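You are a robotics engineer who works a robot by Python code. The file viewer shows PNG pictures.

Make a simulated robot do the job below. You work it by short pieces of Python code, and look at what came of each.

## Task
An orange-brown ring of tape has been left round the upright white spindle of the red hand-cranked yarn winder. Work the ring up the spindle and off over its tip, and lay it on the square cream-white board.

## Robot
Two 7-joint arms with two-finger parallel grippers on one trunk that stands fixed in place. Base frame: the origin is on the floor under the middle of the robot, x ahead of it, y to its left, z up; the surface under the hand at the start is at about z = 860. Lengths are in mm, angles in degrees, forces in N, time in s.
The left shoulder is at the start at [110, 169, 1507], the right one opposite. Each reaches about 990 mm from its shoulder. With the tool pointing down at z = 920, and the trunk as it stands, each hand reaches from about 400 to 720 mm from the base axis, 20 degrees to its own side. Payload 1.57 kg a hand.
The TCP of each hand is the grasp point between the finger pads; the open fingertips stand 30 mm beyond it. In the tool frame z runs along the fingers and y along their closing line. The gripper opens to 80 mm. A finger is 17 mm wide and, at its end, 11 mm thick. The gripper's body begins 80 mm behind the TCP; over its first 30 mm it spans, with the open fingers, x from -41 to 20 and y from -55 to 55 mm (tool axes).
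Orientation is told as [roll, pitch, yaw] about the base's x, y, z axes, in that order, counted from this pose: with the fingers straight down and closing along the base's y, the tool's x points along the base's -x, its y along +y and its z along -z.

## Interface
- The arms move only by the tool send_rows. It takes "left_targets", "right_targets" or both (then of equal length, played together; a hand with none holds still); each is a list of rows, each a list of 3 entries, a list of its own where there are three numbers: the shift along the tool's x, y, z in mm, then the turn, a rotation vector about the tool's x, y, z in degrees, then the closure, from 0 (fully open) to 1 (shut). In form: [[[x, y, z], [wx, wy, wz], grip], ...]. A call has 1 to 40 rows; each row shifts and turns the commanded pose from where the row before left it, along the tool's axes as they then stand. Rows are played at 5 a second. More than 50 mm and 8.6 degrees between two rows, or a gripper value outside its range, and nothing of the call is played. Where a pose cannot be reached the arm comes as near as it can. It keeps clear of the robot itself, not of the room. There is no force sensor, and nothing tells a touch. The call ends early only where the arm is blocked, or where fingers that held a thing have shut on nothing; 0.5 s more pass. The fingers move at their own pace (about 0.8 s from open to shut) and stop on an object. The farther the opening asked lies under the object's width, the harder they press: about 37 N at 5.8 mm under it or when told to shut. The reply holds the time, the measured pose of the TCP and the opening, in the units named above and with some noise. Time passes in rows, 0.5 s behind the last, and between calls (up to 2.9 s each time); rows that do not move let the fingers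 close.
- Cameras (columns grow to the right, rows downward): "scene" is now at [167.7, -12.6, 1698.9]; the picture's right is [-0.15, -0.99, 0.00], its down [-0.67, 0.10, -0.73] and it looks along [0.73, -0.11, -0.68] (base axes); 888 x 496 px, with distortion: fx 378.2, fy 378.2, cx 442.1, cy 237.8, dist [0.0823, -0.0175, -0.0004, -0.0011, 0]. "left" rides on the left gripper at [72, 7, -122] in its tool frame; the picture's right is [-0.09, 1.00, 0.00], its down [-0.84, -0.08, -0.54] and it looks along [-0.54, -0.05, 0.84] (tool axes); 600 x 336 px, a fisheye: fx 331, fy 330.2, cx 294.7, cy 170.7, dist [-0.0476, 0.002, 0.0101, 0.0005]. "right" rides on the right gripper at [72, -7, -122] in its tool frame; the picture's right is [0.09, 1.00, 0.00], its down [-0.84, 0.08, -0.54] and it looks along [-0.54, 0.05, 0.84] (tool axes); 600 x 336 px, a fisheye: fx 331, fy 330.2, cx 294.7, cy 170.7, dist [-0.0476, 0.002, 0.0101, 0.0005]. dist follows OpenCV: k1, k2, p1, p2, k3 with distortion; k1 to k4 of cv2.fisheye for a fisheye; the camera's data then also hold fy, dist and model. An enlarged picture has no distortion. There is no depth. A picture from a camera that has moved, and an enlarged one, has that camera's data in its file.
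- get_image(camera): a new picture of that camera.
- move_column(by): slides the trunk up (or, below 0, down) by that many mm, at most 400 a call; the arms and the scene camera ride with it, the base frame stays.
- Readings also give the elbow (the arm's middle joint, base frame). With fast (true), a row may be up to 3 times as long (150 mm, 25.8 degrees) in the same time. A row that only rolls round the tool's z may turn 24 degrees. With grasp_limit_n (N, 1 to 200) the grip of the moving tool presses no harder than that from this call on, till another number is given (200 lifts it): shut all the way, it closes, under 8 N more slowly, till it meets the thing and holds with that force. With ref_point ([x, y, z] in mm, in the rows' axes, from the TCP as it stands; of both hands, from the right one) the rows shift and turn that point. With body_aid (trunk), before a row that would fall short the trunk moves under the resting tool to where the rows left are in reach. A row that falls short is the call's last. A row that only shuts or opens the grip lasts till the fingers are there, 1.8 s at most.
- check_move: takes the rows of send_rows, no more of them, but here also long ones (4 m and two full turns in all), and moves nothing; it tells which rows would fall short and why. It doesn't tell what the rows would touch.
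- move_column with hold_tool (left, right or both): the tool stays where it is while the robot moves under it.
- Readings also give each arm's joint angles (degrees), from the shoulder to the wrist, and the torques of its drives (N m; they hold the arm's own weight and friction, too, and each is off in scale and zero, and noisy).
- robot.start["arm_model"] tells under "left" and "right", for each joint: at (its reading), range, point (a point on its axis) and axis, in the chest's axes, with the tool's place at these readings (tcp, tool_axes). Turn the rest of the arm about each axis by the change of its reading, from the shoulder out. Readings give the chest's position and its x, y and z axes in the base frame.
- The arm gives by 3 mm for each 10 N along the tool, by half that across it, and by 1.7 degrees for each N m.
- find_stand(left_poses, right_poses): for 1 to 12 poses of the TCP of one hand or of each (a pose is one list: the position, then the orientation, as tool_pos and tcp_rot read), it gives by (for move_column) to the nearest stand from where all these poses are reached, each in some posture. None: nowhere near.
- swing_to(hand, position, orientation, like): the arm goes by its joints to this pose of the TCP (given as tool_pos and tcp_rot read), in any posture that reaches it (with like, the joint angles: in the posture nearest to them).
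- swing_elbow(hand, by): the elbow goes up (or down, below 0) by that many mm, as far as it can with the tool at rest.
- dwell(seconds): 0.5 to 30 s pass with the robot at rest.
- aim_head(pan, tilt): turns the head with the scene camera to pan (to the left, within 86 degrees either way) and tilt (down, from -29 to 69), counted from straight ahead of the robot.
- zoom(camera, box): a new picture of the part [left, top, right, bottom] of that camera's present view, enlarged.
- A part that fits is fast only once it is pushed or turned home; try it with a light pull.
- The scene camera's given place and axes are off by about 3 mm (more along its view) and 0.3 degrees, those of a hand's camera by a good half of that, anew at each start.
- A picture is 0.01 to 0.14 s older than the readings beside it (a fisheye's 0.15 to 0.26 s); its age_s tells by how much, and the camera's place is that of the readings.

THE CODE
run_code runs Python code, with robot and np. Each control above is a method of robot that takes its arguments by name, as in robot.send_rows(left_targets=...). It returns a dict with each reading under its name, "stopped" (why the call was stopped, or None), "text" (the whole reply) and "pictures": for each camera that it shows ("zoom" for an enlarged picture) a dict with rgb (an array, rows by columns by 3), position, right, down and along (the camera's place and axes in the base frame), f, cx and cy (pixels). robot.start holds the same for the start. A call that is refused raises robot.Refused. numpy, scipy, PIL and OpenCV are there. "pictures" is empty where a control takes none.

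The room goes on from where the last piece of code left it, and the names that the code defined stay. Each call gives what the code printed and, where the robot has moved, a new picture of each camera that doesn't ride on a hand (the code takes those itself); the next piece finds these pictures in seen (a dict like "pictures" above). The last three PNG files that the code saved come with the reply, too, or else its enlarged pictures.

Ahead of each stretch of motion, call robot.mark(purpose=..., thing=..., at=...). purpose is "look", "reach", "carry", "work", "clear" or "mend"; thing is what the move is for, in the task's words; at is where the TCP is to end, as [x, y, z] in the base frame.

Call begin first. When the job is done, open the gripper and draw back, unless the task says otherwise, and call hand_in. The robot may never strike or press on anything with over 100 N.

Request:
begin()

```text
The code runs in /workdir/runs/start0.
t: 0.0
left_tool_pos: [623.6, 346.1, 1167.1]
left_tcp_rot: [0.0, 0.1, 0.0]
left_gripper_width: 80.1
left_joint angles: [71.2, 31.4, -34.3, 5.8, 4.5, -38.2, -0.8]
left_joint torques: [0.25, 8.5, 1.21, 2.19, -0.08, -0.09, 0.18]
left_elbow: [425.6, 342.0, 1396.2]
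right_tool_pos: [673.4, -279.3, 1209.4]
right_tcp_rot: [0.1, -0.1, 0.0]
right_gripper_width: 80.1
right_joint angles: [50.5, 35.7, -25.2, 2.6, 14.2, -37.0, 3.8]
right_joint torques: [-0.18, 11.7, 2.39, 3.5, 0.0, -0.07, 0.02]
right_elbow: [473.8, -293.8, 1444.9]
trunk travel left (down, up): [-821.0, 69.0]
chest position: [5.2, -0.9, 1421.4]
chest axes: [[1.0, 0.0, -0.0032], [0.0, 1.0, -0.0002], [0.0032, 0.0002, 1.0]]
head pan, tilt: [-8.9, 42.5]
at 0 s; pictures: scene
```

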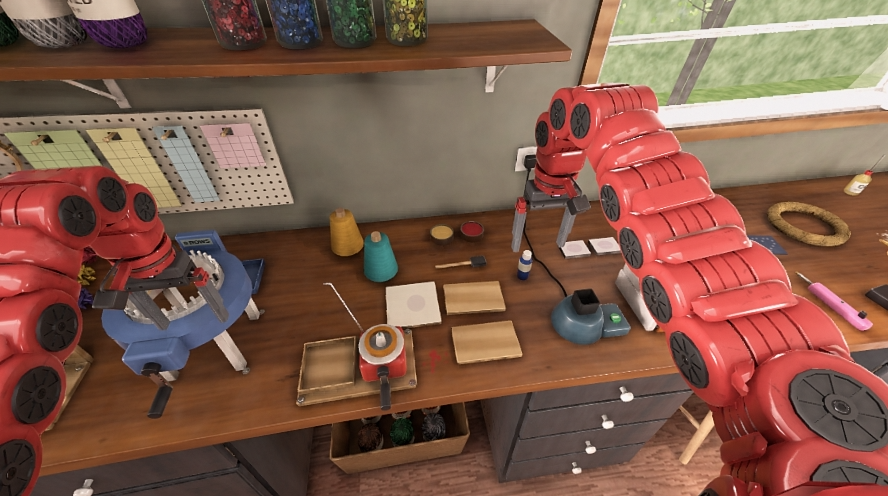

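```python
from PIL import Image
import json
print(robot.start.keys())
print(robot.start['arm_model'])
p=robot.start['pictures']['scene']
print({k:v for k,v in p.items() if k!='rgb'})
z=robot.zoom(camera='scene',box=[330,300,440,420])
z1=z['pictures']['zoom']
print({k:v for k,v in z1.items() if k!='rgb'},z1['rgb'].shape)
z=robot.zoom(camera='scene',box=[280,200,550,430])
z2=z['pictures']['zoom']
print({k:v for k,v in z2.items() if k!='rgb'},z2['rgb'].shape)
```

```text
dict_keys(['stopped', 'text', 't', 'left_tool_pos', 'left_tcp_rot', 'left_gripper_width', 'left_joint angles', 'left_joint torques', 'left_elbow', 'right_tool_pos', 'right_tcp_rot', 'right_gripper_width', 'right_joint angles', 'right_joint torques', 'right_elbow', 'trunk travel left (down, up)', 'chest position', 'chest axes', 'head pan, tilt', 'pictures', 'arm_model'])
{'left': {'at': [71.24, 31.45, -34.31, 5.83, 4.47, -38.24, -0.77], 'range': [[-141.0, 141.0], [-24.0, 37.0], [-36.0, 36.0], [-17.0, 37.0], [-164.0, 164.0], [-39.0, 39.0], [-172.0, 172.0]], 'point': [[105.1, 169.1, 85.9], [131.8, 246.1, -74.3], [196.2, 334.9, -66.1], [421.1, 342.5, -24.5], [473.3, 343.2, -0.2], [614.6, 345.2, -35.3], [614.9, 345.2, -95.3]], 'axis': [[-0.0032, -0.0002, 1.0], [2.8406, -0.9648, 0.009], [-0.0551, -0.1436, 1.9941], [0.1866, -3.9857, -0.2818], [-0.9061, -0.0125, -0.4229], [0.0412, -2.9997, 0.0005], [-0.0052, 0.0001, 1.0]], 'slides': [False, False, False, False, False, False, False], 'tcp': [615.7, 345.2, -250.3], 'tool_axes': [[-1.0, -0.0003, -0.0052], [-0.0003, 1.0, -0.0001], [0.0052, -0.0001, -1.0]]}, 'right': {'at': [50.55, 35.72, -25.22, 2.64, 14.17, -36.97, 3.83], 'range': [[-141.0, 141.0], [-24.0, 37.0], [-36.0, 36.0], [-17.0, 37.0], [-164.0, 164.0], [-39.0, 39.0], [-172.0, 172.0]], 'point': [[105.1, -169.6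, 85.9], [161.7, -237.7, -64.0], [247.1, -303.0, -31.4], [469.2, -294.8, 27.6], [522.8, -291.3, 48.6], [663.7, -281.9, 7.0], [664.0, -281.8, -53.0]], 'axis': [[0.0032, 0.0002, -1.0], [-2.3164, -1.9064, -0.0078], [0.3812, -0.4554, -1.9098], [-0.0974, -3.8941, 0.9091], [0.9297, 0.0615, 0.3631], [0.1992, -2.9934, -0.0028], [0.0065, 0.0014, -1.0]], 'slides': [False, False, False, False, False, False, False], 'tcp': [665.0, -281.6, -208.0], 'tool_axes': [[-1.0, 0.0004, -0.0065], [0.0004, 1.0, 0.0014], [0.0065, 0.0014, -1.0]]}}
{'position': array([ 167.7,  -12.6, 1698.9]), 'right': array([-1.546e-01, -9.880e-01,  7.000e-04]), 'down': array([-0.6704,  0.1044, -0.7346]), 'along': array([ 0.7257, -0.114 , -0.6784]), 'f': 378.2, 'cx': 442.1, 'cy': 237.8, 'fy': 378.2, 'dist': array([ 0.0823, -0.0175, -0.0004, -0.0011,  0.    ]), 'model': 'radial', 'age_s': 0.039}
{'position': array([ 167.7,  -12.6, 1698.9]), 'right': array([-1.546e-01, -9.880e-01,  7.000e-04]), 'down': array([-0.6704,  0.1044, -0.7346]), 'along': array([ 0.7257, -0.114 , -0.6784]), 'f': 1603.6, 'cx': 683.3, 'cy': -261.4, 'age_s': 0.039} (498, 888, 3)
{'position': array([ 167.7,  -12.6, 1698.9]), 'right': array([-1.546e-01, -9.880e-01,  7.000e-04]), 'down': array([-0.6704,  0.1044, -0.7346]), 'along': array([ 0.7257, -0.114 , -0.6784]), 'f': 833.0, 'cx': 501.6, 'cy': 82.9, 'age_s': 0.039} (498, 888, 3)
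at 0 s; pictures: 002_zoom.png, 003_zoom.png
```

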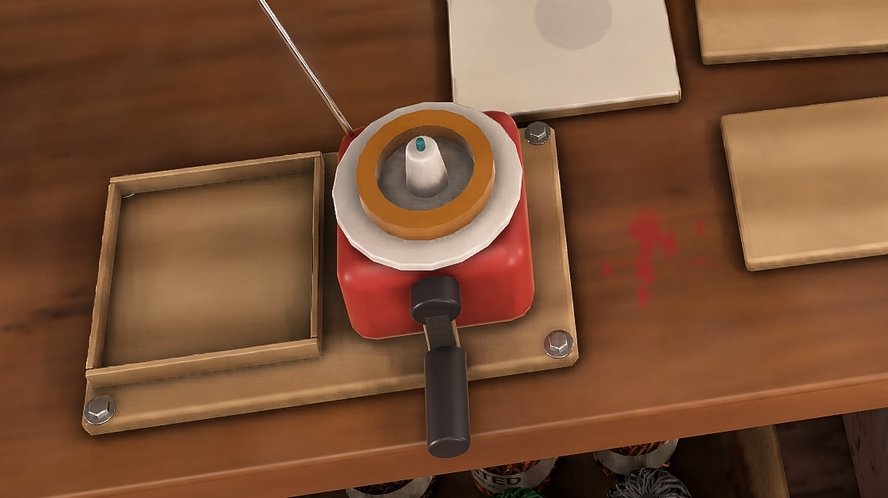

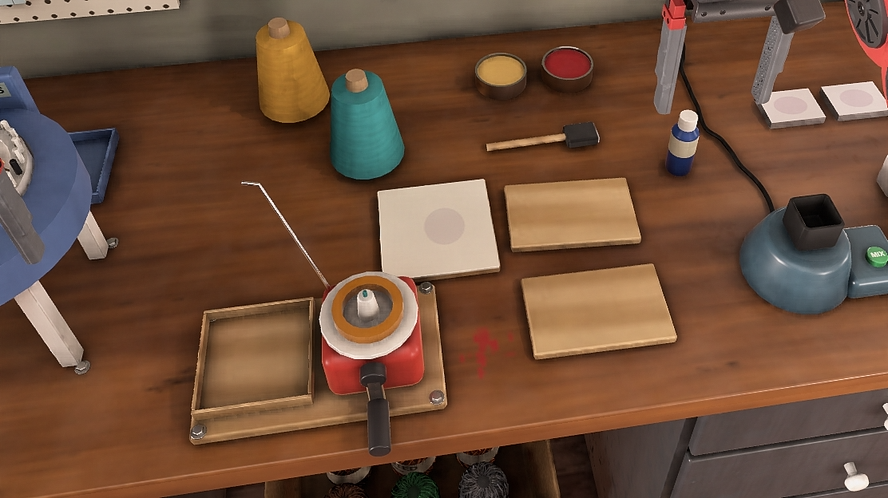

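```python
import cv2
def save(p,name,scale=1):
    im=Image.fromarray(p['rgb'])
    if scale!=1: im=im.resize((int(im.width*scale),int(im.height*scale)),Image.LANCZOS)
    im.save(name)
L0=robot.get_image(camera='left')['pictures']['left']
R0=robot.get_image(camera='right')['pictures']['right']
for q in (L0,R0): print({k:v for k,v in q.items() if k!='rgb'})
save(L0,'L0.png',1.5);save(R0,'R0.png',1.5)
z3=robot.zoom(camera='scene',box=[348,315,416,385])['pictures']['zoom']
print({k:v for k,v in z3.items() if k!='rgb'})
save(z3,'z3.png',1.5)
```

```text
{'position': array([ 550.2,  352.1, 1288. ]), 'right': array([9.020e-02, 9.959e-01, 3.000e-04]), 'down': array([ 0.8379, -0.0761,  0.5404]), 'along': array([ 0.5383, -0.0484, -0.8414]), 'f': 331.0, 'cx': 294.7, 'cy': 170.7, 'fy': 330.2, 'dist': array([-0.0476,  0.002 ,  0.0101,  0.0005]), 'model': 'fisheye', 'age_s': 0.188}
{'position': array([ 602. , -288. , 1330.4]), 'right': array([-0.0913,  0.9958,  0.0016]), 'down': array([0.8368, 0.0758, 0.5422]), 'along': array([ 0.5398,  0.0508, -0.8402]), 'f': 331.0, 'cx': 294.7, 'cy': 170.7, 'fy': 330.2, 'dist': array([-0.0476,  0.002 ,  0.0101,  0.0005]), 'model': 'fisheye', 'age_s': 0.205}
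{'position': array([ 167.7,  -12.6, 1698.9]), 'right': array([-1.546e-01, -9.880e-01,  7.000e-04]), 'down': array([-0.6704,  0.1044, -0.7346]), 'along': array([ 0.7257, -0.114 , -0.6784]), 'f': 2735.3, 'cx': 874.4, 'cy': -553.9, 'age_s': 0.039}
at 0 s; pictures: L0.png, R0.png, z3.png
```

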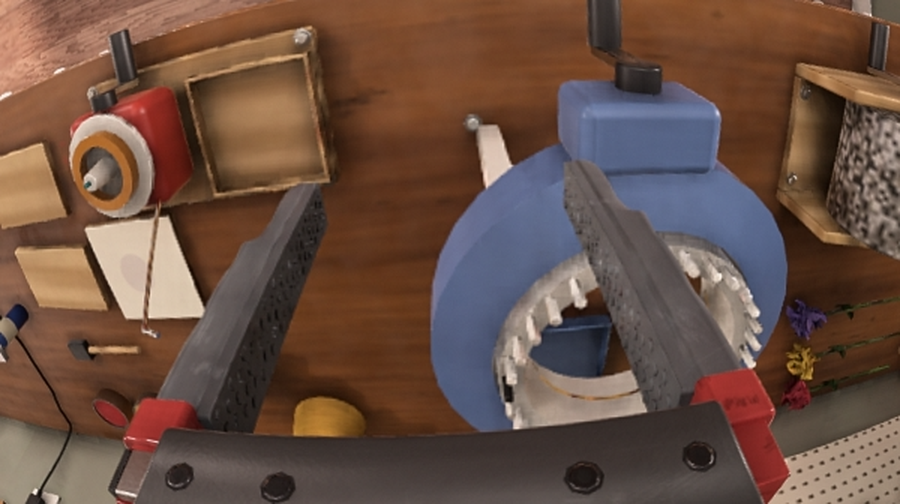

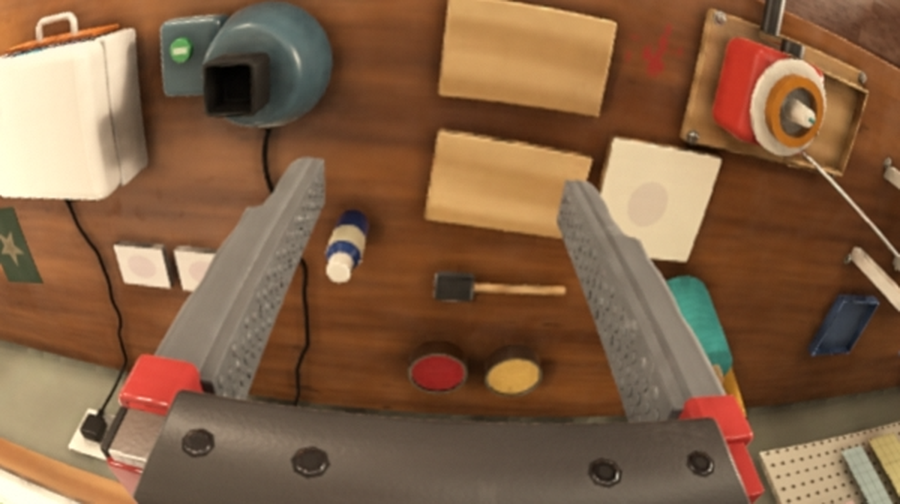

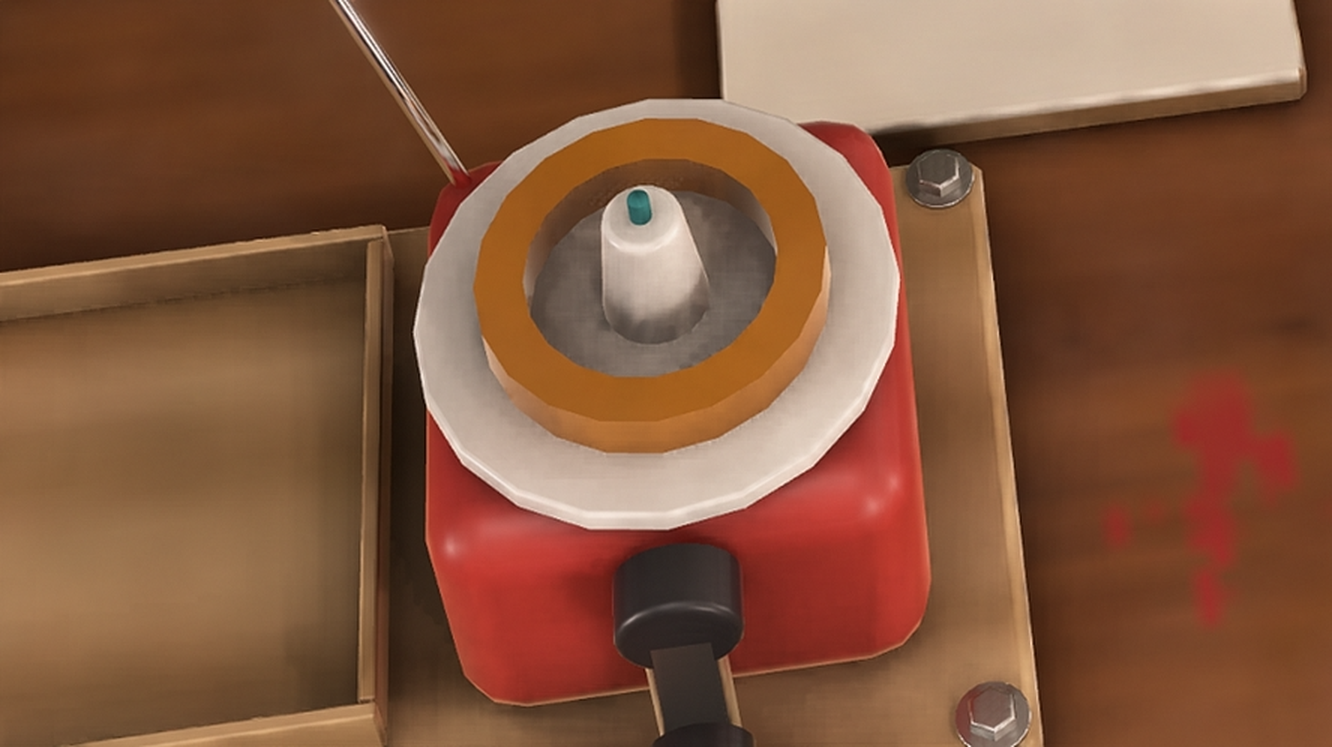

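```python
zL=robot.zoom(camera='left',box=[35,65,115,155])['pictures']['zoom']
zR=robot.zoom(camera='right',box=[485,30,565,115])['pictures']['zoom']
for q in (zL,zR): print({k:v for k,v in q.items() if k!='rgb'},q['rgb'].shape)
save(zL,'zL.png',2);save(zR,'zR.png',2)
```

```text
{'position': array([ 550.2,  352.1, 1288. ]), 'right': array([9.020e-02, 9.959e-01, 3.000e-04]), 'down': array([ 0.8379, -0.0761,  0.5404]), 'along': array([ 0.5383, -0.0484, -0.8414]), 'f': 1218.7, 'cx': 1348.4, 'cy': 607.4, 'age_s': 0.188} (600, 600, 3)
{'position': array([ 602. , -288. , 1330.4]), 'right': array([-0.0913,  0.9958,  0.0016]), 'down': array([0.8368, 0.0758, 0.5422]), 'along': array([ 0.5398,  0.0508, -0.8402]), 'f': 1037.8, 'cx': -695.2, 'cy': 739.8, 'age_s': 0.205} (600, 600, 3)
at 0 s; pictures: zL.png, zR.png
```

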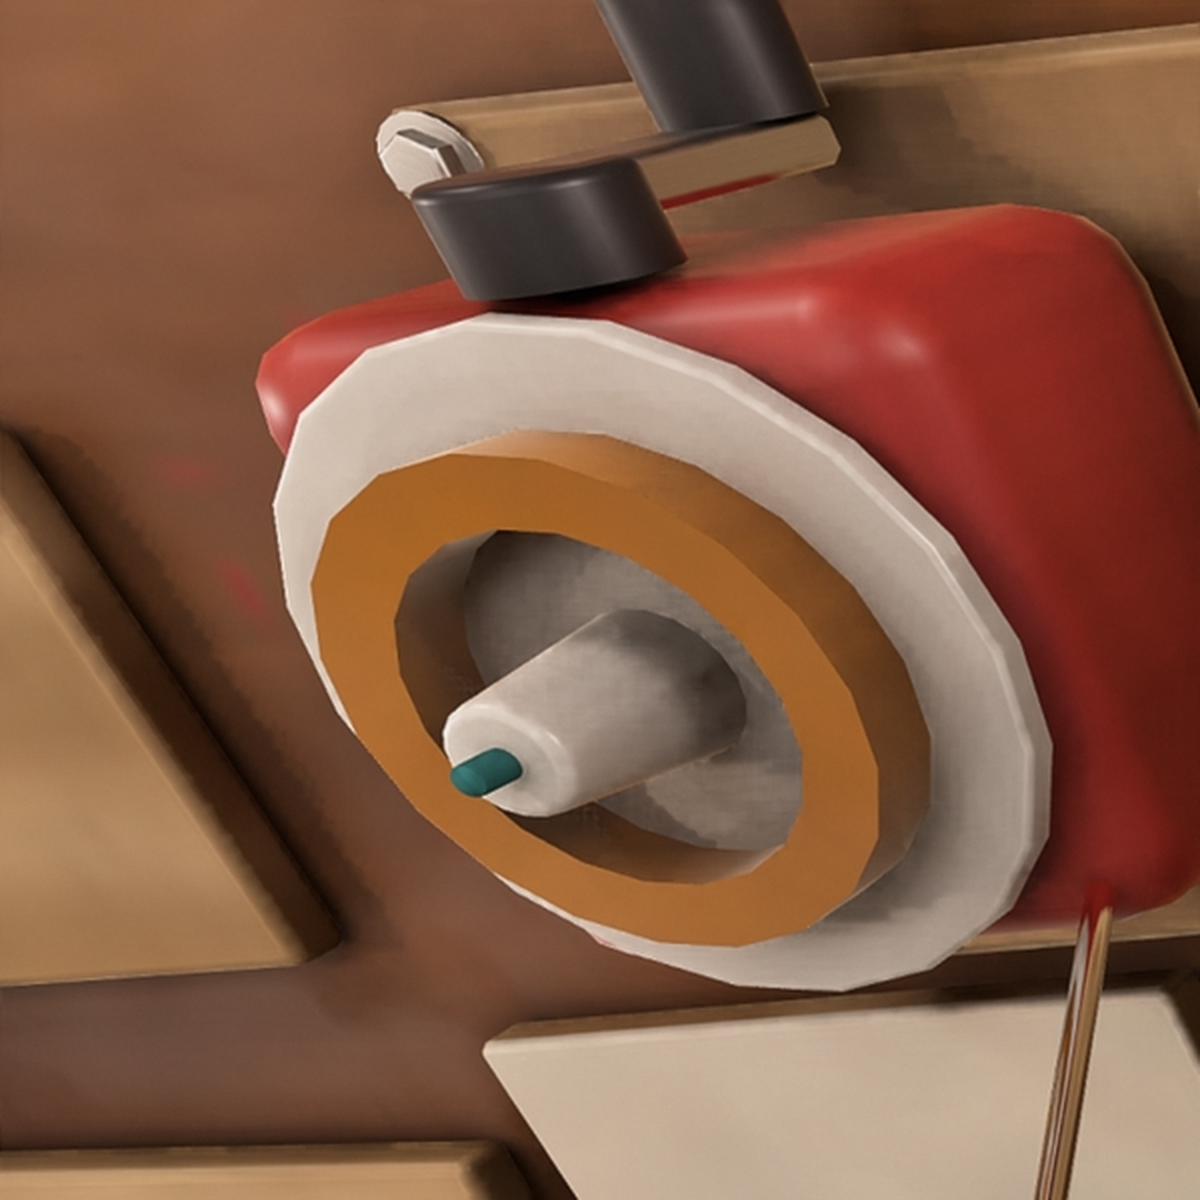

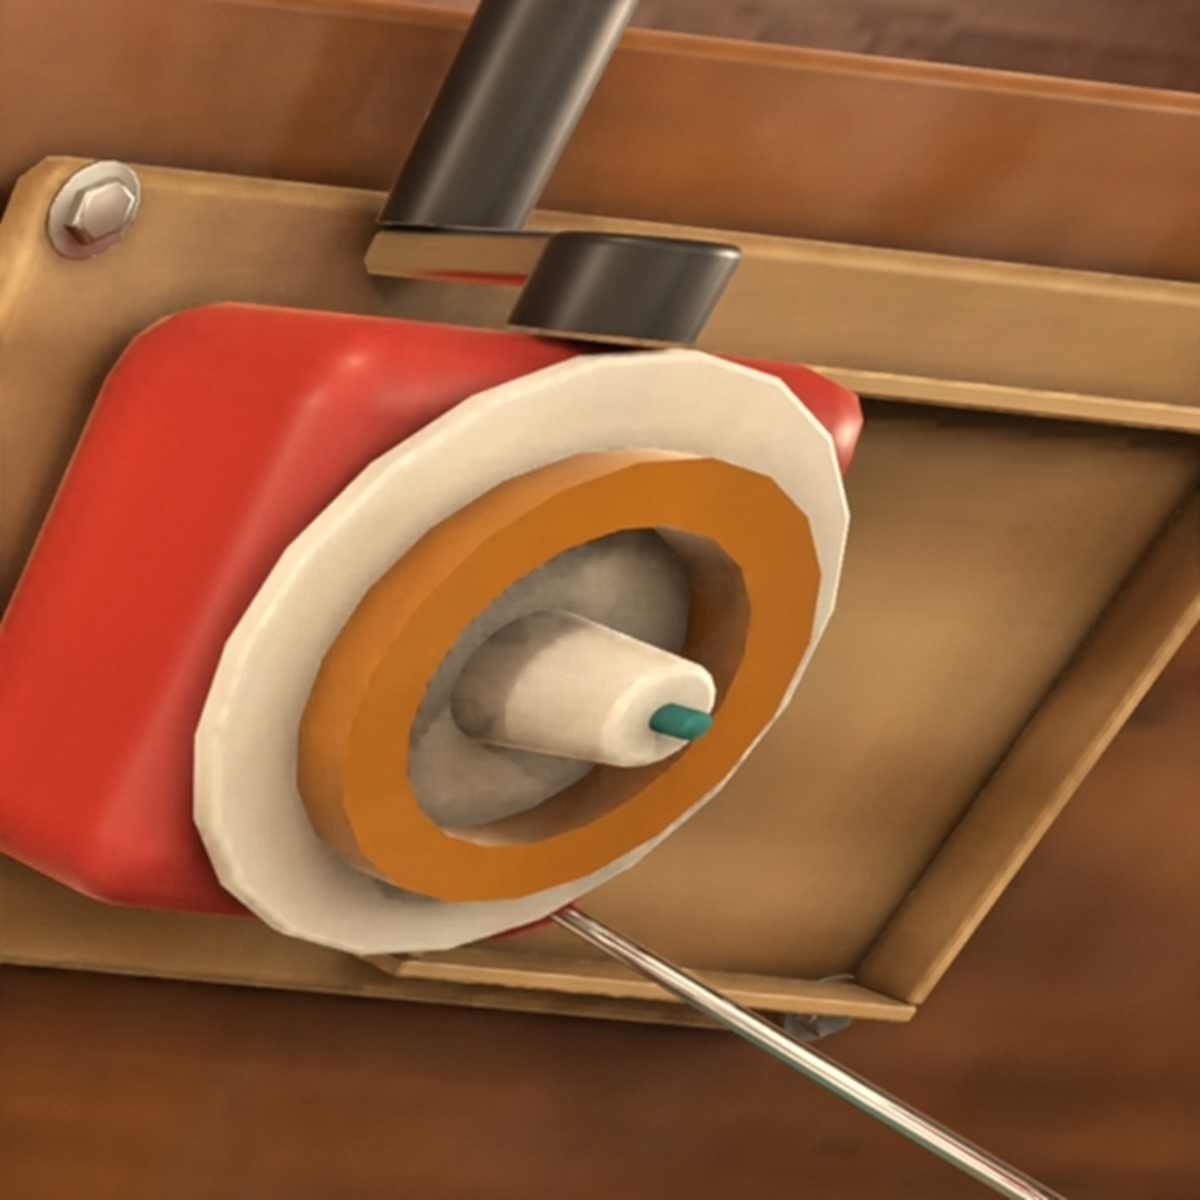

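```python
from scipy.optimize import least_squares
from scipy.spatial.transform import Rotation as Rot
def ray(p,u,v):
    m=p.get('model')
    fy=p.get('fy',p['f'])
    K=np.array([[p['f'],0,p['cx']],[0,fy,p['cy']],[0,0,1.]])
    pt=np.array([[[u,v]]],float)
    if m=='fisheye': x,y=cv2.fisheye.undistortPoints(pt,K,np.array(p['dist'],float))[0,0]
    elif m=='radial': x,y=cv2.undistortPoints(pt,K,np.array(p['dist'],float))[0,0]
    else: x,y=(u-p['cx'])/p['f'],(v-p['cy'])/fy
    d=x*np.array(p['right'])+y*np.array(p['down'])+np.array(p['along'])
    return np.array(p['position'],float),d/np.linalg.norm(d)
def proj(p,P):
    P=np.atleast_2d(P).astype(float)-p['position']
    C=np.stack([P@p['right'],P@p['down'],P@p['along']],1)
    m=p.get('model');fy=p.get('fy',p['f'])
    K=np.array([[p['f'],0,p['cx']],[0,fy,p['cy']],[0,0,1.]])
    if m=='fisheye': return cv2.fisheye.projectPoints(C[:,None,:],np.zeros(3),np.zeros(3),K,np.array(p['dist'],float))[0][:,0]
    if m=='radial': return cv2.projectPoints(C,np.zeros(3),np.zeros(3),K,np.array(p['dist'],float))[0][:,0]
    return np.stack([C[:,0]/C[:,2]*p['f']+p['cx'],C[:,1]/C[:,2]*fy+p['cy']],1)
def tri(*obs):
    A=np.zeros((3,3));b=np.zeros(3);rs=[]
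    for p,u,v in obs:
        o,d=ray(p,u,v);M=np.eye(3)-np.outer(d,d);A+=M;b+=M@o;rs.append((o,M))
    X=np.linalg.solve(A,b)
    return X.round(1),[round(float(np.linalg.norm(M@(X-o))),1) for o,M in rs]
def onz(p,u,v,z):
    o,d=ray(p,u,v);return o+d*(z-o[2])/d[2]
print('tip',tri((zL,467/2,779/2),(zR,698/2,724/2),(z3,638/1.5,198/1.5)))
print('tip LR',tri((zL,467/2,779/2),(zR,698/2,724/2)))
print('spindle top',tri((zL,505/2,764/2),(zR,664/2,718/2),(z3,641/1.5,216/1.5)))
print('wire foot',tri((zL,1100/2,890/2),(zR,562/2,910/2),(z3,460/1.5,178/1.5)))
oL=np.array([(312,588),(329,522),(378,473),(452,454),(542,459),(638,491),(727,547),(799,616),(851,692),(877,768),(878,837),(855,892),(808,929),(741,946),(662,942),(575,917),(420,819),(318,667)])/2
iL=np.array([(395,622),(409,573),(445,542),(497,529),(560,534),(626,557),(688,595),(741,644),(781,700),(801,754),(802,804),(785,845),(751,873),(703,884),(645,881),(584,862),(401,678)])/2
oR=np.array([(343,797),(349,734),(378,666),(429,598),(495,537),(568,488),(646,461),(716,458),(772,478),(809,517),(821,574),(810,640),(778,709),(578,874),(508,898),(445,899),(391,882),(357,846)])/2
iR=np.array([(406,770),(411,724),(432,676),(469,628),(513,585),(566,552),(618,532),(668,526),(714,537),(741,567),(751,609),(743,656),(720,705),(582,827),(532,843),(483,845),(443,832),(416,805)])/2
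oS=np.array([(474,292),(481,240),(507,193),(548,153),(601,128),(659,118),(716,124),(767,149),(805,187),(825,236),(824,289),(803,340),(763,384),(708,412),(647,423),(587,416),(532,388),(493,344)])/1.5
iS=np.array([(526,282),(531,246),(549,212),(580,184),(617,166),(657,158),(699,163),(735,181),(762,209),(776,243),(775,281),(759,317),(731,348),(693,369),(650,377),(607,371),(568,351),(540,320)])/1.5
def fit(views,tilt=False):
    def res(x):
        c=x[:3];r=[]
        n=np.array([x[5],x[6],1.]) if tilt else np.array([0,0,1.])
        n/=np.linalg.norm(n)
        for p,oo,ii in views:
            for pts,R in ((oo,x[3]),(ii,x[4])):
                for u,v in pts:
                    o,d=ray(p,u,v);X=o+d*((c-o)@n)/(d@n)
                    r.append(np.linalg.norm(X-c)-R)
        return r
    s=least_squares(res,[570,30,980,35,25,0,0],loss='soft_l1')
    return s.x.round(3),np.std(s.fun).round(2)
VL=(zL,oL,iL);VR=(zR,oR,iR);VS=(z3,oS,iS)
for n,v in (('LR',[VL,VR]),('LS',[VL,VS]),('RS',[VR,VS]),('all',[VL,VR,VS])):
    print(n,fit(v),fit(v,True))
```

```text
tip (array([648.5,  49.4, 988.3]), [0.6, 1.1, 0.9])
tip LR (array([648.6,  50.1, 988.5]), [0.7, 0.7])
spindle top (array([648.8,  49.5, 981.9]), [0.4, 1.3, 1.1])
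wire foot (array([689.6,  90.7, 942.8]), [0.5, 0.6, 0.6])
LR (array([ 732.183,   66.327, 1304.198,  353.989,  353.928,    0.   ,
          0.   ]), np.float64(1.27)) (array([ 6.49911000e+02,  5.04120000e+01,  9.62129000e+02,  3.84490000e+01,
        2.75880000e+01, -2.35737823e+05,  3.74248255e+06]), np.float64(3.08))
LS (array([648.738,  48.59 , 962.566,  36.217,  25.888,   0.   ,   0.   ]), np.float64(0.52)) (array([6.49079e+02, 4.81610e+01, 9.61983e+02, 3.60140e+01, 2.57100e+01,
       5.00000e-03, 2.90000e-02]), np.float64(0.69))
RS (array([648.424,  49.109, 964.803,  35.598,  25.488,   0.   ,   0.   ]), np.float64(1.11)) (array([ 6.00299e+02,  3.27050e+01,  9.90479e+02,  4.85740e+01,
        4.39620e+01, -1.50000e-01, -1.00200e+00]), np.float64(18.72))
all (array([648.547,  49.68 , 963.971,  35.96 ,  25.815,   0.   ,   0.   ]), np.float64(0.98)) (array([ 5.81975e+02,  3.30610e+01,  9.81423e+02,  4.11280e+01,
        3.25500e+01, -1.51000e-01,  6.80000e-02]), np.float64(22.32))
at 0 s; pictures: none, as the robot has not moved
```

```python
def fit(views,tilt=False,x0=[648.5,49.5,963,36,26,0,0]):
    def res(x):
        c=x[:3];r=[]
        n=np.array([x[5],x[6],1.]) if tilt else np.array([0,0,1.])
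        n/=np.linalg.norm(n)
        for p,oo,ii in views:
            for pts,R in ((oo,x[3]),(ii,x[4])):
                for u,v in pts:
                    o,d=ray(p,u,v);X=o+d*((c-o)@n)/(d@n)
                    r.append(np.linalg.norm(X-c)-R)
        return r
    s=least_squares(res,x0,loss='soft_l1')
    return s.x.round(2),np.std(s.fun).round(2)
np.set_printoptions(suppress=True,linewidth=150)
for n,v in (('LR',[VL,VR]),('all',[VL,VR,VS])):
    print(n,fit(v),fit(v,True))
bL=np.array([(520,430),(605,435),(696,467),(780,520),(853,587),(904,660),(930,735),(930,803),(908,857)])/2
bR=np.array([(297,767),(301,722),(327,656),(373,587),(438,523),(510,478),(586,452),(656,449)])/2
bS=np.array([(500,380),(540,420),(596,448),(654,454),(714,443),(767,414),(809,368)])/1.5
print('bottom',fit([(zL,bL,[]),(zR,bR,[])],x0=[648.5,49.5,950,36,26,0,0]))
for z in (948,950,952,954):
    print(z,[np.mean([np.linalg.norm(onz(p,u,v,z)[:2]-[648.7,50]) for u,v in b]).round(1) for p,b in ((zL,bL),(zR,bR),(z3,bS))])
zbL=robot.zoom(camera='left',box=[50,130,145,235])['pictures']['zoom']
zbR=robot.zoom(camera='right',box=[385,80,490,185])['pictures']['zoom']
zbS=robot.zoom(camera='scene',box=[315,265,455,345])['pictures']['zoom']
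save(zbL,'a.png',1.5);save(zbR,'b.png',1.5);save(zbS,'c.png',1.5)
```

```text
LR (array([648.94,  50.24, 964.36,  35.95,  25.87,   0.  ,   0.  ]), np.float64(0.6)) (array([648.97,  50.21, 964.39,  35.97,  25.89,   0.01,   0.01]), np.float64(0.55))
all (array([648.55,  49.68, 963.97,  35.96,  25.81,   0.  ,   0.  ]), np.float64(0.98)) (array([648.57,  49.7 , 964.02,  35.95,  25.81,   0.01,   0.01]), np.float64(0.98))
bottom (array([648.88,  50.64, 952.21,  35.7 ,  26.  ,   0.  ,   0.  ]), np.float64(0.4))
948 [np.float64(34.0), np.float64(32.9), np.float64(34.7)]
950 [np.float64(35.0), np.float64(33.9), np.float64(35.6)]
952 [np.float64(36.1), np.float64(35.0), np.float64(36.5)]
954 [np.float64(37.3), np.float64(36.1), np.float64(37.4)]
at 0 s; pictures: a.png, b.png, c.png
```

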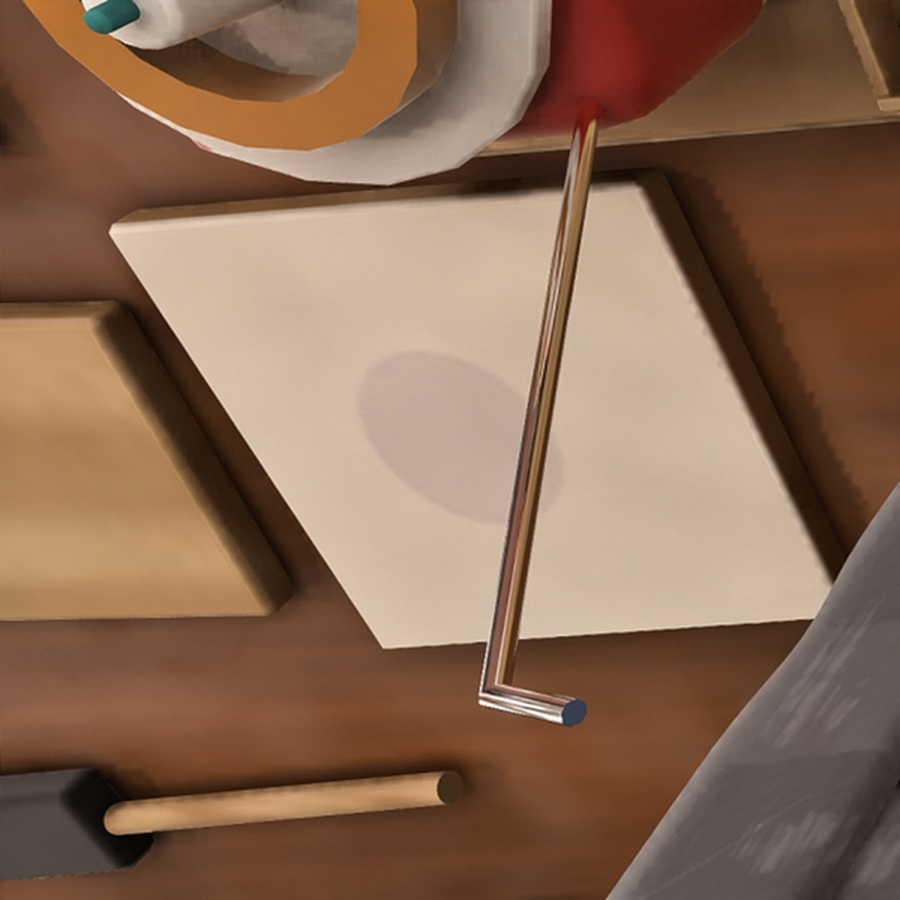

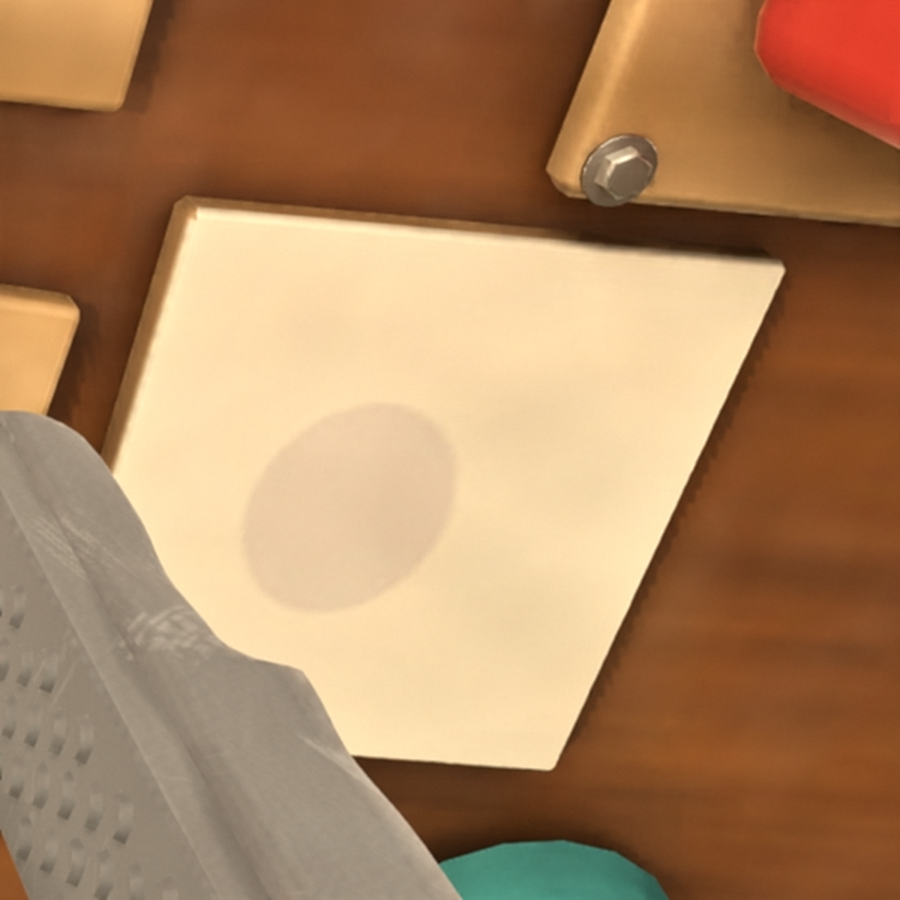

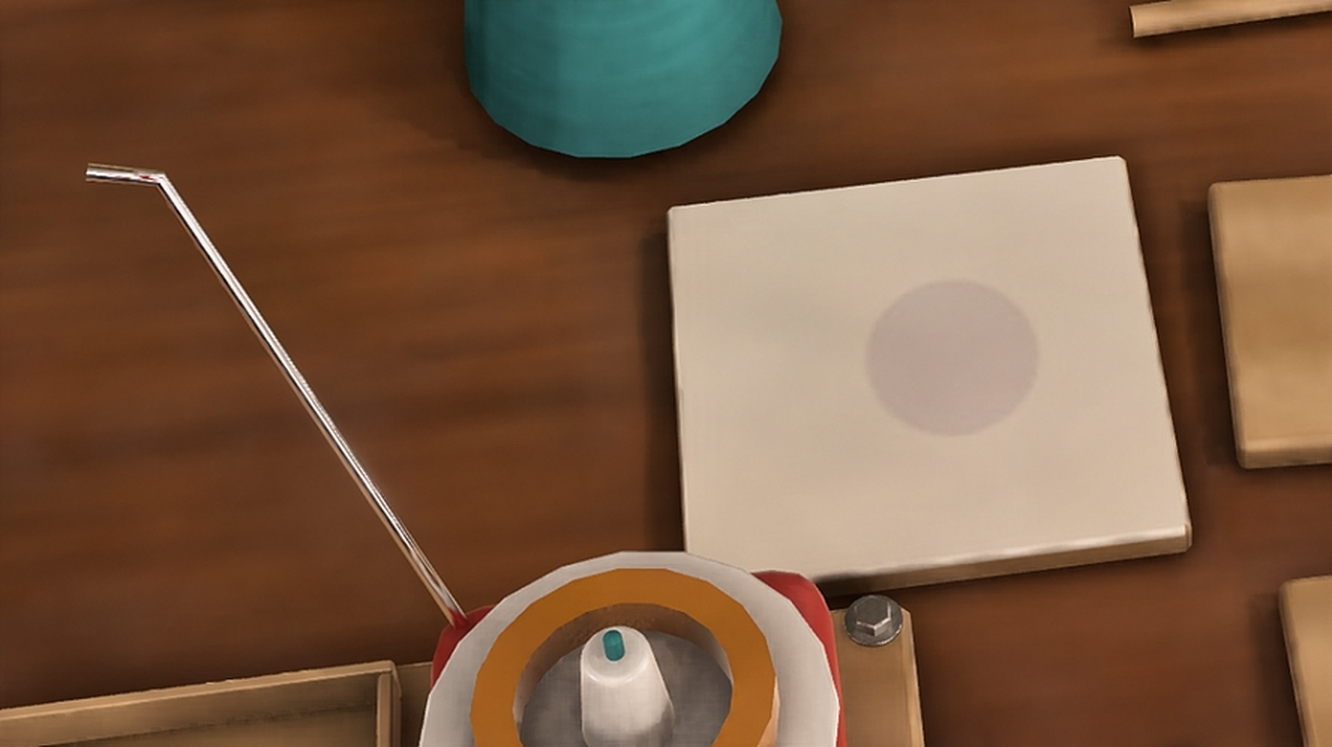

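```python
s=1.5
c1=tri((zbL,111/s,232/s),(zbR,194/s,213/s),(zbS,1187/s,527/s));print('near right',c1)
c2=tri((zbL,642/s,184/s),(zbR,783/s,268/s));print('near left',c2)
c3=tri((zbL,383/s,648/s),(zbS,1122/s,157/s));print('far right',c3)
c4=tri((zbR,553/s,769/s),(zbS,670/s,208/s));print('far left',c4)
print('spot',tri((zbL,460/s,437/s),(zbR,350/s,507/s),(zbS,952/s,357/s)))
print('wire knee',tri((zbL,490/s,695/s),(zbS,162/s,179/s)),'end',tri((zbL,573/s,712/s),(zbS,88/s,172/s)))
print('centre',(c1[0]+c2[0]+c3[0]+c4[0])/4)
print('teal cone near edge',onz(zbS,610/s,157/s,860),onz(zbS,466/s,45/s,860),onz(zbS,781/s,25/s,860))
for z in (940,960,980,1000): print(onz(z2,356,76,z))
for hand in ('left','right'):
  for yaw in (-90,-45,0,45,90):
    for pitch in (0,-15,-30):
        poses=[[649,50,985,0,pitch,yaw],[649,50,1040,0,pitch,yaw],[790,-10,900,0,pitch,yaw]]
        try:
            r=robot.find_stand(**{hand+'_poses':poses});print(hand,yaw,pitch,r['text'])
        except Exception as e: print(e)
```

```text
near right (array([740.2, -98.9, 870.1]), [0.6, 1.1, 1.5])
near left (array([740.5,  39.5, 869.8]), [0.6, 0.6])
far right (array([ 879. , -101.4,  867.6]), [1.4, 1.4])
far left (array([874.8,  36.7, 873.4]), [1.3, 1.3])
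spot (array([807.5, -40.5, 871.6]), [0.6, 1.0, 1.5])
wire knee (array([ 724.2,  137.7, 1079.2]), [0.4, 0.4]) end (array([ 724.4,  153.1, 1084.1]), [0.3, 0.3])
centre [808.625 -31.025 870.225]
teal cone near edge [908.03146058  54.4255597  860.        ] [962.20626064  98.16457563 860.        ] [955.41685245  -1.695695   860.        ]
[1023.47537406   52.66318798  940.        ]
[1000.92232691   50.94324628  960.        ]
[978.36927976  49.22330457 980.        ]
[ 955.81623261   47.50336287 1000.        ]
left -90 0 by: None
left -90 -15 by: None
left -90 -30 by: None
left -45 0 by: None
left -45 -15 by: None
left -45 -30 by: -200.0
left 0 0 by: None
left 0 -15 by: None
left 0 -30 by: -200.0
left 45 0 by: None
left 45 -15 by: None
left 45 -30 by: None
left 90 0 by: None
left 90 -15 by: None
left 90 -30 by: None
right -90 0 by: None
right -90 -15 by: None
right -90 -30 by: None
right -45 0 by: None
right -45 -15 by: None
right -45 -30 by: None
right 0 0 by: None
right 0 -15 by: None
right 0 -30 by: -200.0
right 45 0 by: None
right 45 -15 by: None
right 45 -30 by: -200.0
right 90 0 by: None
right 90 -15 by: None
right 90 -30 by: None
at 0 s; pictures: scene
```

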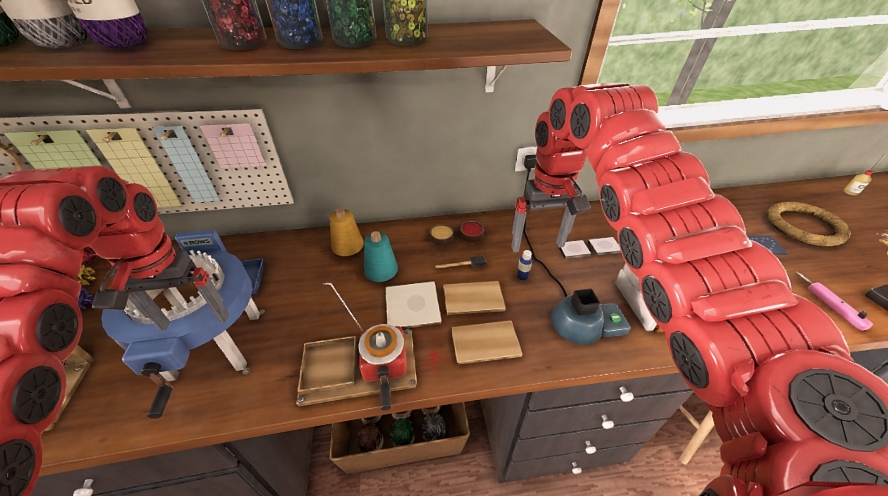

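```python
AM=robot.start['arm_model']
CH=np.array(robot.start['chest position']);CA=np.array(robot.start['chest axes']).T
R00=np.diag([-1.,1,-1])
def Rof(rpy): return Rot.from_euler('xyz',rpy,degrees=True).as_matrix()@R00
def rpyof(R): return Rot.from_matrix(R@R00).as_euler('xyz',degrees=True)
def fk(hand,q,dz=0,pts=False):
    m=AM[hand];R=np.eye(3);t=np.zeros(3);P=[]
    for i in range(7):
        a=np.array(m['axis'][i]);p=np.array(m['point'][i])
        P.append(CA@(R@p+t)+CH+[0,0,dz])
        Ri=Rot.from_rotvec(a*np.radians(q[i]-m['at'][i])).as_matrix()
        t=t+R@(p-Ri@p);R=R@Ri
    pos=CA@(R@np.array(m['tcp'])+t)+CH+[0,0,dz];Ro=CA@R@np.array(m['tool_axes']).T
    return (pos,Ro,np.array(P)) if pts else (pos,Ro)
def ik(hand,pos,R,dz=0,q0=None):
    m=AM[hand];q0=np.array(m['at'] if q0 is None else q0,float);rg=np.array(m['range'])
    def f(q):
        p,Rq=fk(hand,q,dz)
        return np.r_[p-pos,Rot.from_matrix(Rq@R.T).as_rotvec()*300,(q-q0)*0.01]
    s=least_squares(f,np.clip(q0,rg[:,0]+.01,rg[:,1]-.01),bounds=(rg[:,0],rg[:,1]))
    return s.x.round(1),np.linalg.norm(s.fun[:6]).round(1)
print(fk('right',robot.start['right_joint angles'])[0],fk('left',robot.start['left_joint angles'])[0])
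for dz in (-50,-100,-150,-200):
    print('left hold',dz,ik('left',np.array(robot.start['left_tool_pos']),Rof([0,0,0]),dz))
for pitch in (-20,-25,-30,-35,-40,-45,-50,-55):
  for yaw in (10,20,30):
    R=Rof([0,pitch,yaw]);tcp=np.array([809,-31,876])-25*R[:,2]
    r=robot.find_stand(right_poses=[list(tcp)+[0,pitch,yaw]])
    print(pitch,yaw,tcp.round(),r['text'],[(dz,float(ik('right',tcp,R,dz)[1])) for dz in (0,-50,-100,-150,-200,-250)])
```

```text
[ 668.59573893 -282.16926039 1210.49963814] [ 620.05151159  343.45900757 1168.01526775]
left hold -50 (array([ 67.6,  35. , -30.2,   5.1,  14.6, -39. ,  -1.3]), np.float64(0.0))
left hold -100 (array([ 59.6,  37. , -23.9,   3.5,  18. , -39. ,  -5.4]), np.float64(17.9))
left hold -150 (array([  1.7,  37. ,  12.7,   2.8, -11.1, -39. , -31.2]), np.float64(43.0))
left hold -200 (array([  1.6,  37. ,  12.1,   3.7, -12.1, -39. , -31. ]), np.float64(85.5))
-20 10 [801. -32. 899.] by: -300.0 [(0, 56.2), (-50, 37.8), (-100, 23.4), (-150, 13.0), (-200, 6.6), (-250, 4.2)]
-20 20 [801. -34. 899.] by: -300.0 [(0, 56.9), (-50, 38.6), (-100, 24.2), (-150, 13.9), (-200, 7.5), (-250, 5.1)]
-20 30 [802. -35. 899.] by: None [(0, 59.9), (-50, 41.7), (-100, 27.4), (-150, 17.1), (-200, 10.8), (-250, 8.4)]
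-25 10 [799. -33. 899.] by: -300.0 [(0, 44.6), (-50, 25.0), (-100, 9.5), (-150, 0.0), (-200, 0.0), (-250, 0.0)]
-25 20 [799. -35. 899.] by: -400.0 [(0, 45.6), (-50, 26.0), (-100, 10.6), (-150, 0.0), (-200, 0.0), (-250, 0.0)]
-25 30 [800. -36. 899.] by: -400.0 [(0, 49.4), (-50, 30.1), (-100, 14.8), (-150, 3.6), (-200, 0.0), (-250, 0.0)]
-30 10 [797. -33. 898.] by: -300.0 [(0, 34.3), (-50, 13.3), (-100, 0.0), (-150, 0.0), (-200, 0.0), (-250, 0.0)]
-30 20 [797. -35. 898.] by: -300.0 [(0, 35.6), (-50, 14.6), (-100, 0.0), (-150, 0.0), (-200, 0.0), (-250, 0.0)]
-30 30 [798. -37. 898.] by: -300.0 [(0, 40.4), (-50, 19.8), (-100, 3.2), (-150, 0.0), (-200, 0.0), (-250, 0.0)]
-35 10 [795. -33. 896.] by: -200.0 [(0, 25.6), (-50, 2.9), (-100, 0.0), (-150, 0.0), (-200, 0.0), (-250, 0.0)]
-35 20 [796. -36. 896.] by: -300.0 [(0, 27.1), (-50, 4.6), (-100, 0.0), (-150, 0.0), (-200, 0.0), (-250, 0.0)]
-35 30 [797. -38. 896.] by: -300.0 [(0, 33.2), (-50, 11.0), (-100, 0.0), (-150, 0.0), (-200, 0.0), (-250, 0.0)]
-40 10 [793. -34. 895.] by: -200.0 [(0, 18.6), (-50, 0.0), (-100, 0.0), (-150, 0.0), (-200, 0.0), (-250, 0.0)]
-40 20 [794. -36. 895.] by: -200.0 [(0, 20.6), (-50, 0.0), (-100, 0.0), (-150, 0.0), (-200, 0.0), (-250, 0.0)]
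-40 30 [795. -39. 895.] by: -200.0 [(0, 28.0), (-50, 4.2), (-100, 0.0), (-150, 0.0), (-200, 0.0), (-250, 0.0)]
-45 10 [792. -34. 894.] by: -200.0 [(0, 13.8), (-50, 0.0), (-100, 0.0), (-150, 0.0), (-200, 0.0), (-250, 0.0)]
-45 20 [792. -37. 894.] by: -200.0 [(0, 16.5), (-50, 0.0), (-100, 0.0), (-150, 0.0), (-200, 0.0), (-250, 0.0)]
-45 30 [794. -40. 894.] by: -200.0 [(0, 25.3), (-50, 0.0), (-100, 0.0), (-150, 0.0), (-200, 0.0), (-250, 0.0)]
-50 10 [790. -34. 892.] by: -200.0 [(0, 11.4), (-50, 0.0), (-100, 0.0), (-150, 0.0), (-200, 0.0), (-250, 0.0)]
-50 20 [791. -38. 892.] by: -200.0 [(0, 15.1), (-50, 0.0), (-100, 0.0), (-150, 0.0), (-200, 0.0), (-250, 0.0)]
-50 30 [792. -41. 892.] by: -200.0 [(0, 25.6), (-50, 0.0), (-100, 0.0), (-150, 0.0), (-200, 0.0), (-250, 0.0)]
-55 10 [789. -35. 890.] by: -200.0 [(0, 11.5), (-50, 0.0), (-100, 0.0), (-150, 0.0), (-200, 0.1), (-250, 4.9)]
-55 20 [790. -38. 890.] by: -200.0 [(0, 17.2), (-50, 0.0), (-100, 0.0), (-150, 0.0), (-200, 0.0), (-250, 0.0)]
-55 30 [791. -41. 890.] by: -200.0 [(0, 29.1), (-50, 0.2), (-100, 0.0), (-150, 0.0), (-200, 0.0), (-250, 0.0)]
at 0 s; pictures: scene
```

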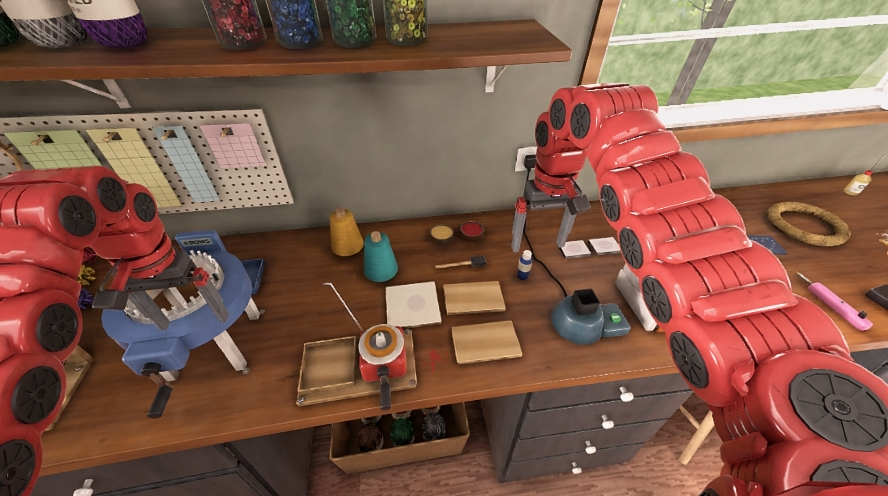

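```python
def row(p0,R0_,p1,R1,g):
    return [list(map(float,R0_.T@(np.array(p1)-p0))),list(map(float,Rot.from_matrix(R0_.T@R1).as_rotvec(degrees=True))),float(g)]
P0=np.array(robot.start['right_tool_pos']);RR0=Rof(robot.start['right_tcp_rot'])
for pitch in (-30,-35,-40,-45):
  for dz in (-50,-80,-110,-140):
    R=Rof([0,pitch,22]);tcp=np.array([805,-33,876-dz])-25*R[:,2]
    r=robot.check_move(right_targets=[row(P0,RR0,tcp,R,0)])
    print(pitch,dz,r['text'])
zk=robot.zoom(camera='scene',box=[90,220,280,430])['pictures']['zoom']
save(zk,'a.png',1.5);save(L0,'b.png',2)
```

```text
-30 -50 every row is in reach
-30 -80 every row is in reach
-30 -110 every row is in reach
-30 -140 every row is in reach
-35 -50 every row is in reach
-35 -80 every row is in reach
-35 -110 every row is in reach
-35 -140 every row is in reach
-40 -50 every row is in reach
-40 -80 every row is in reach
-40 -110 every row is in reach
-40 -140 every row is in reach
-45 -50 every row is in reach
-45 -80 every row is in reach
-45 -110 every row is in reach
-45 -140 every row is in reach
at 0 s; pictures: scene, a.png, b.png
```

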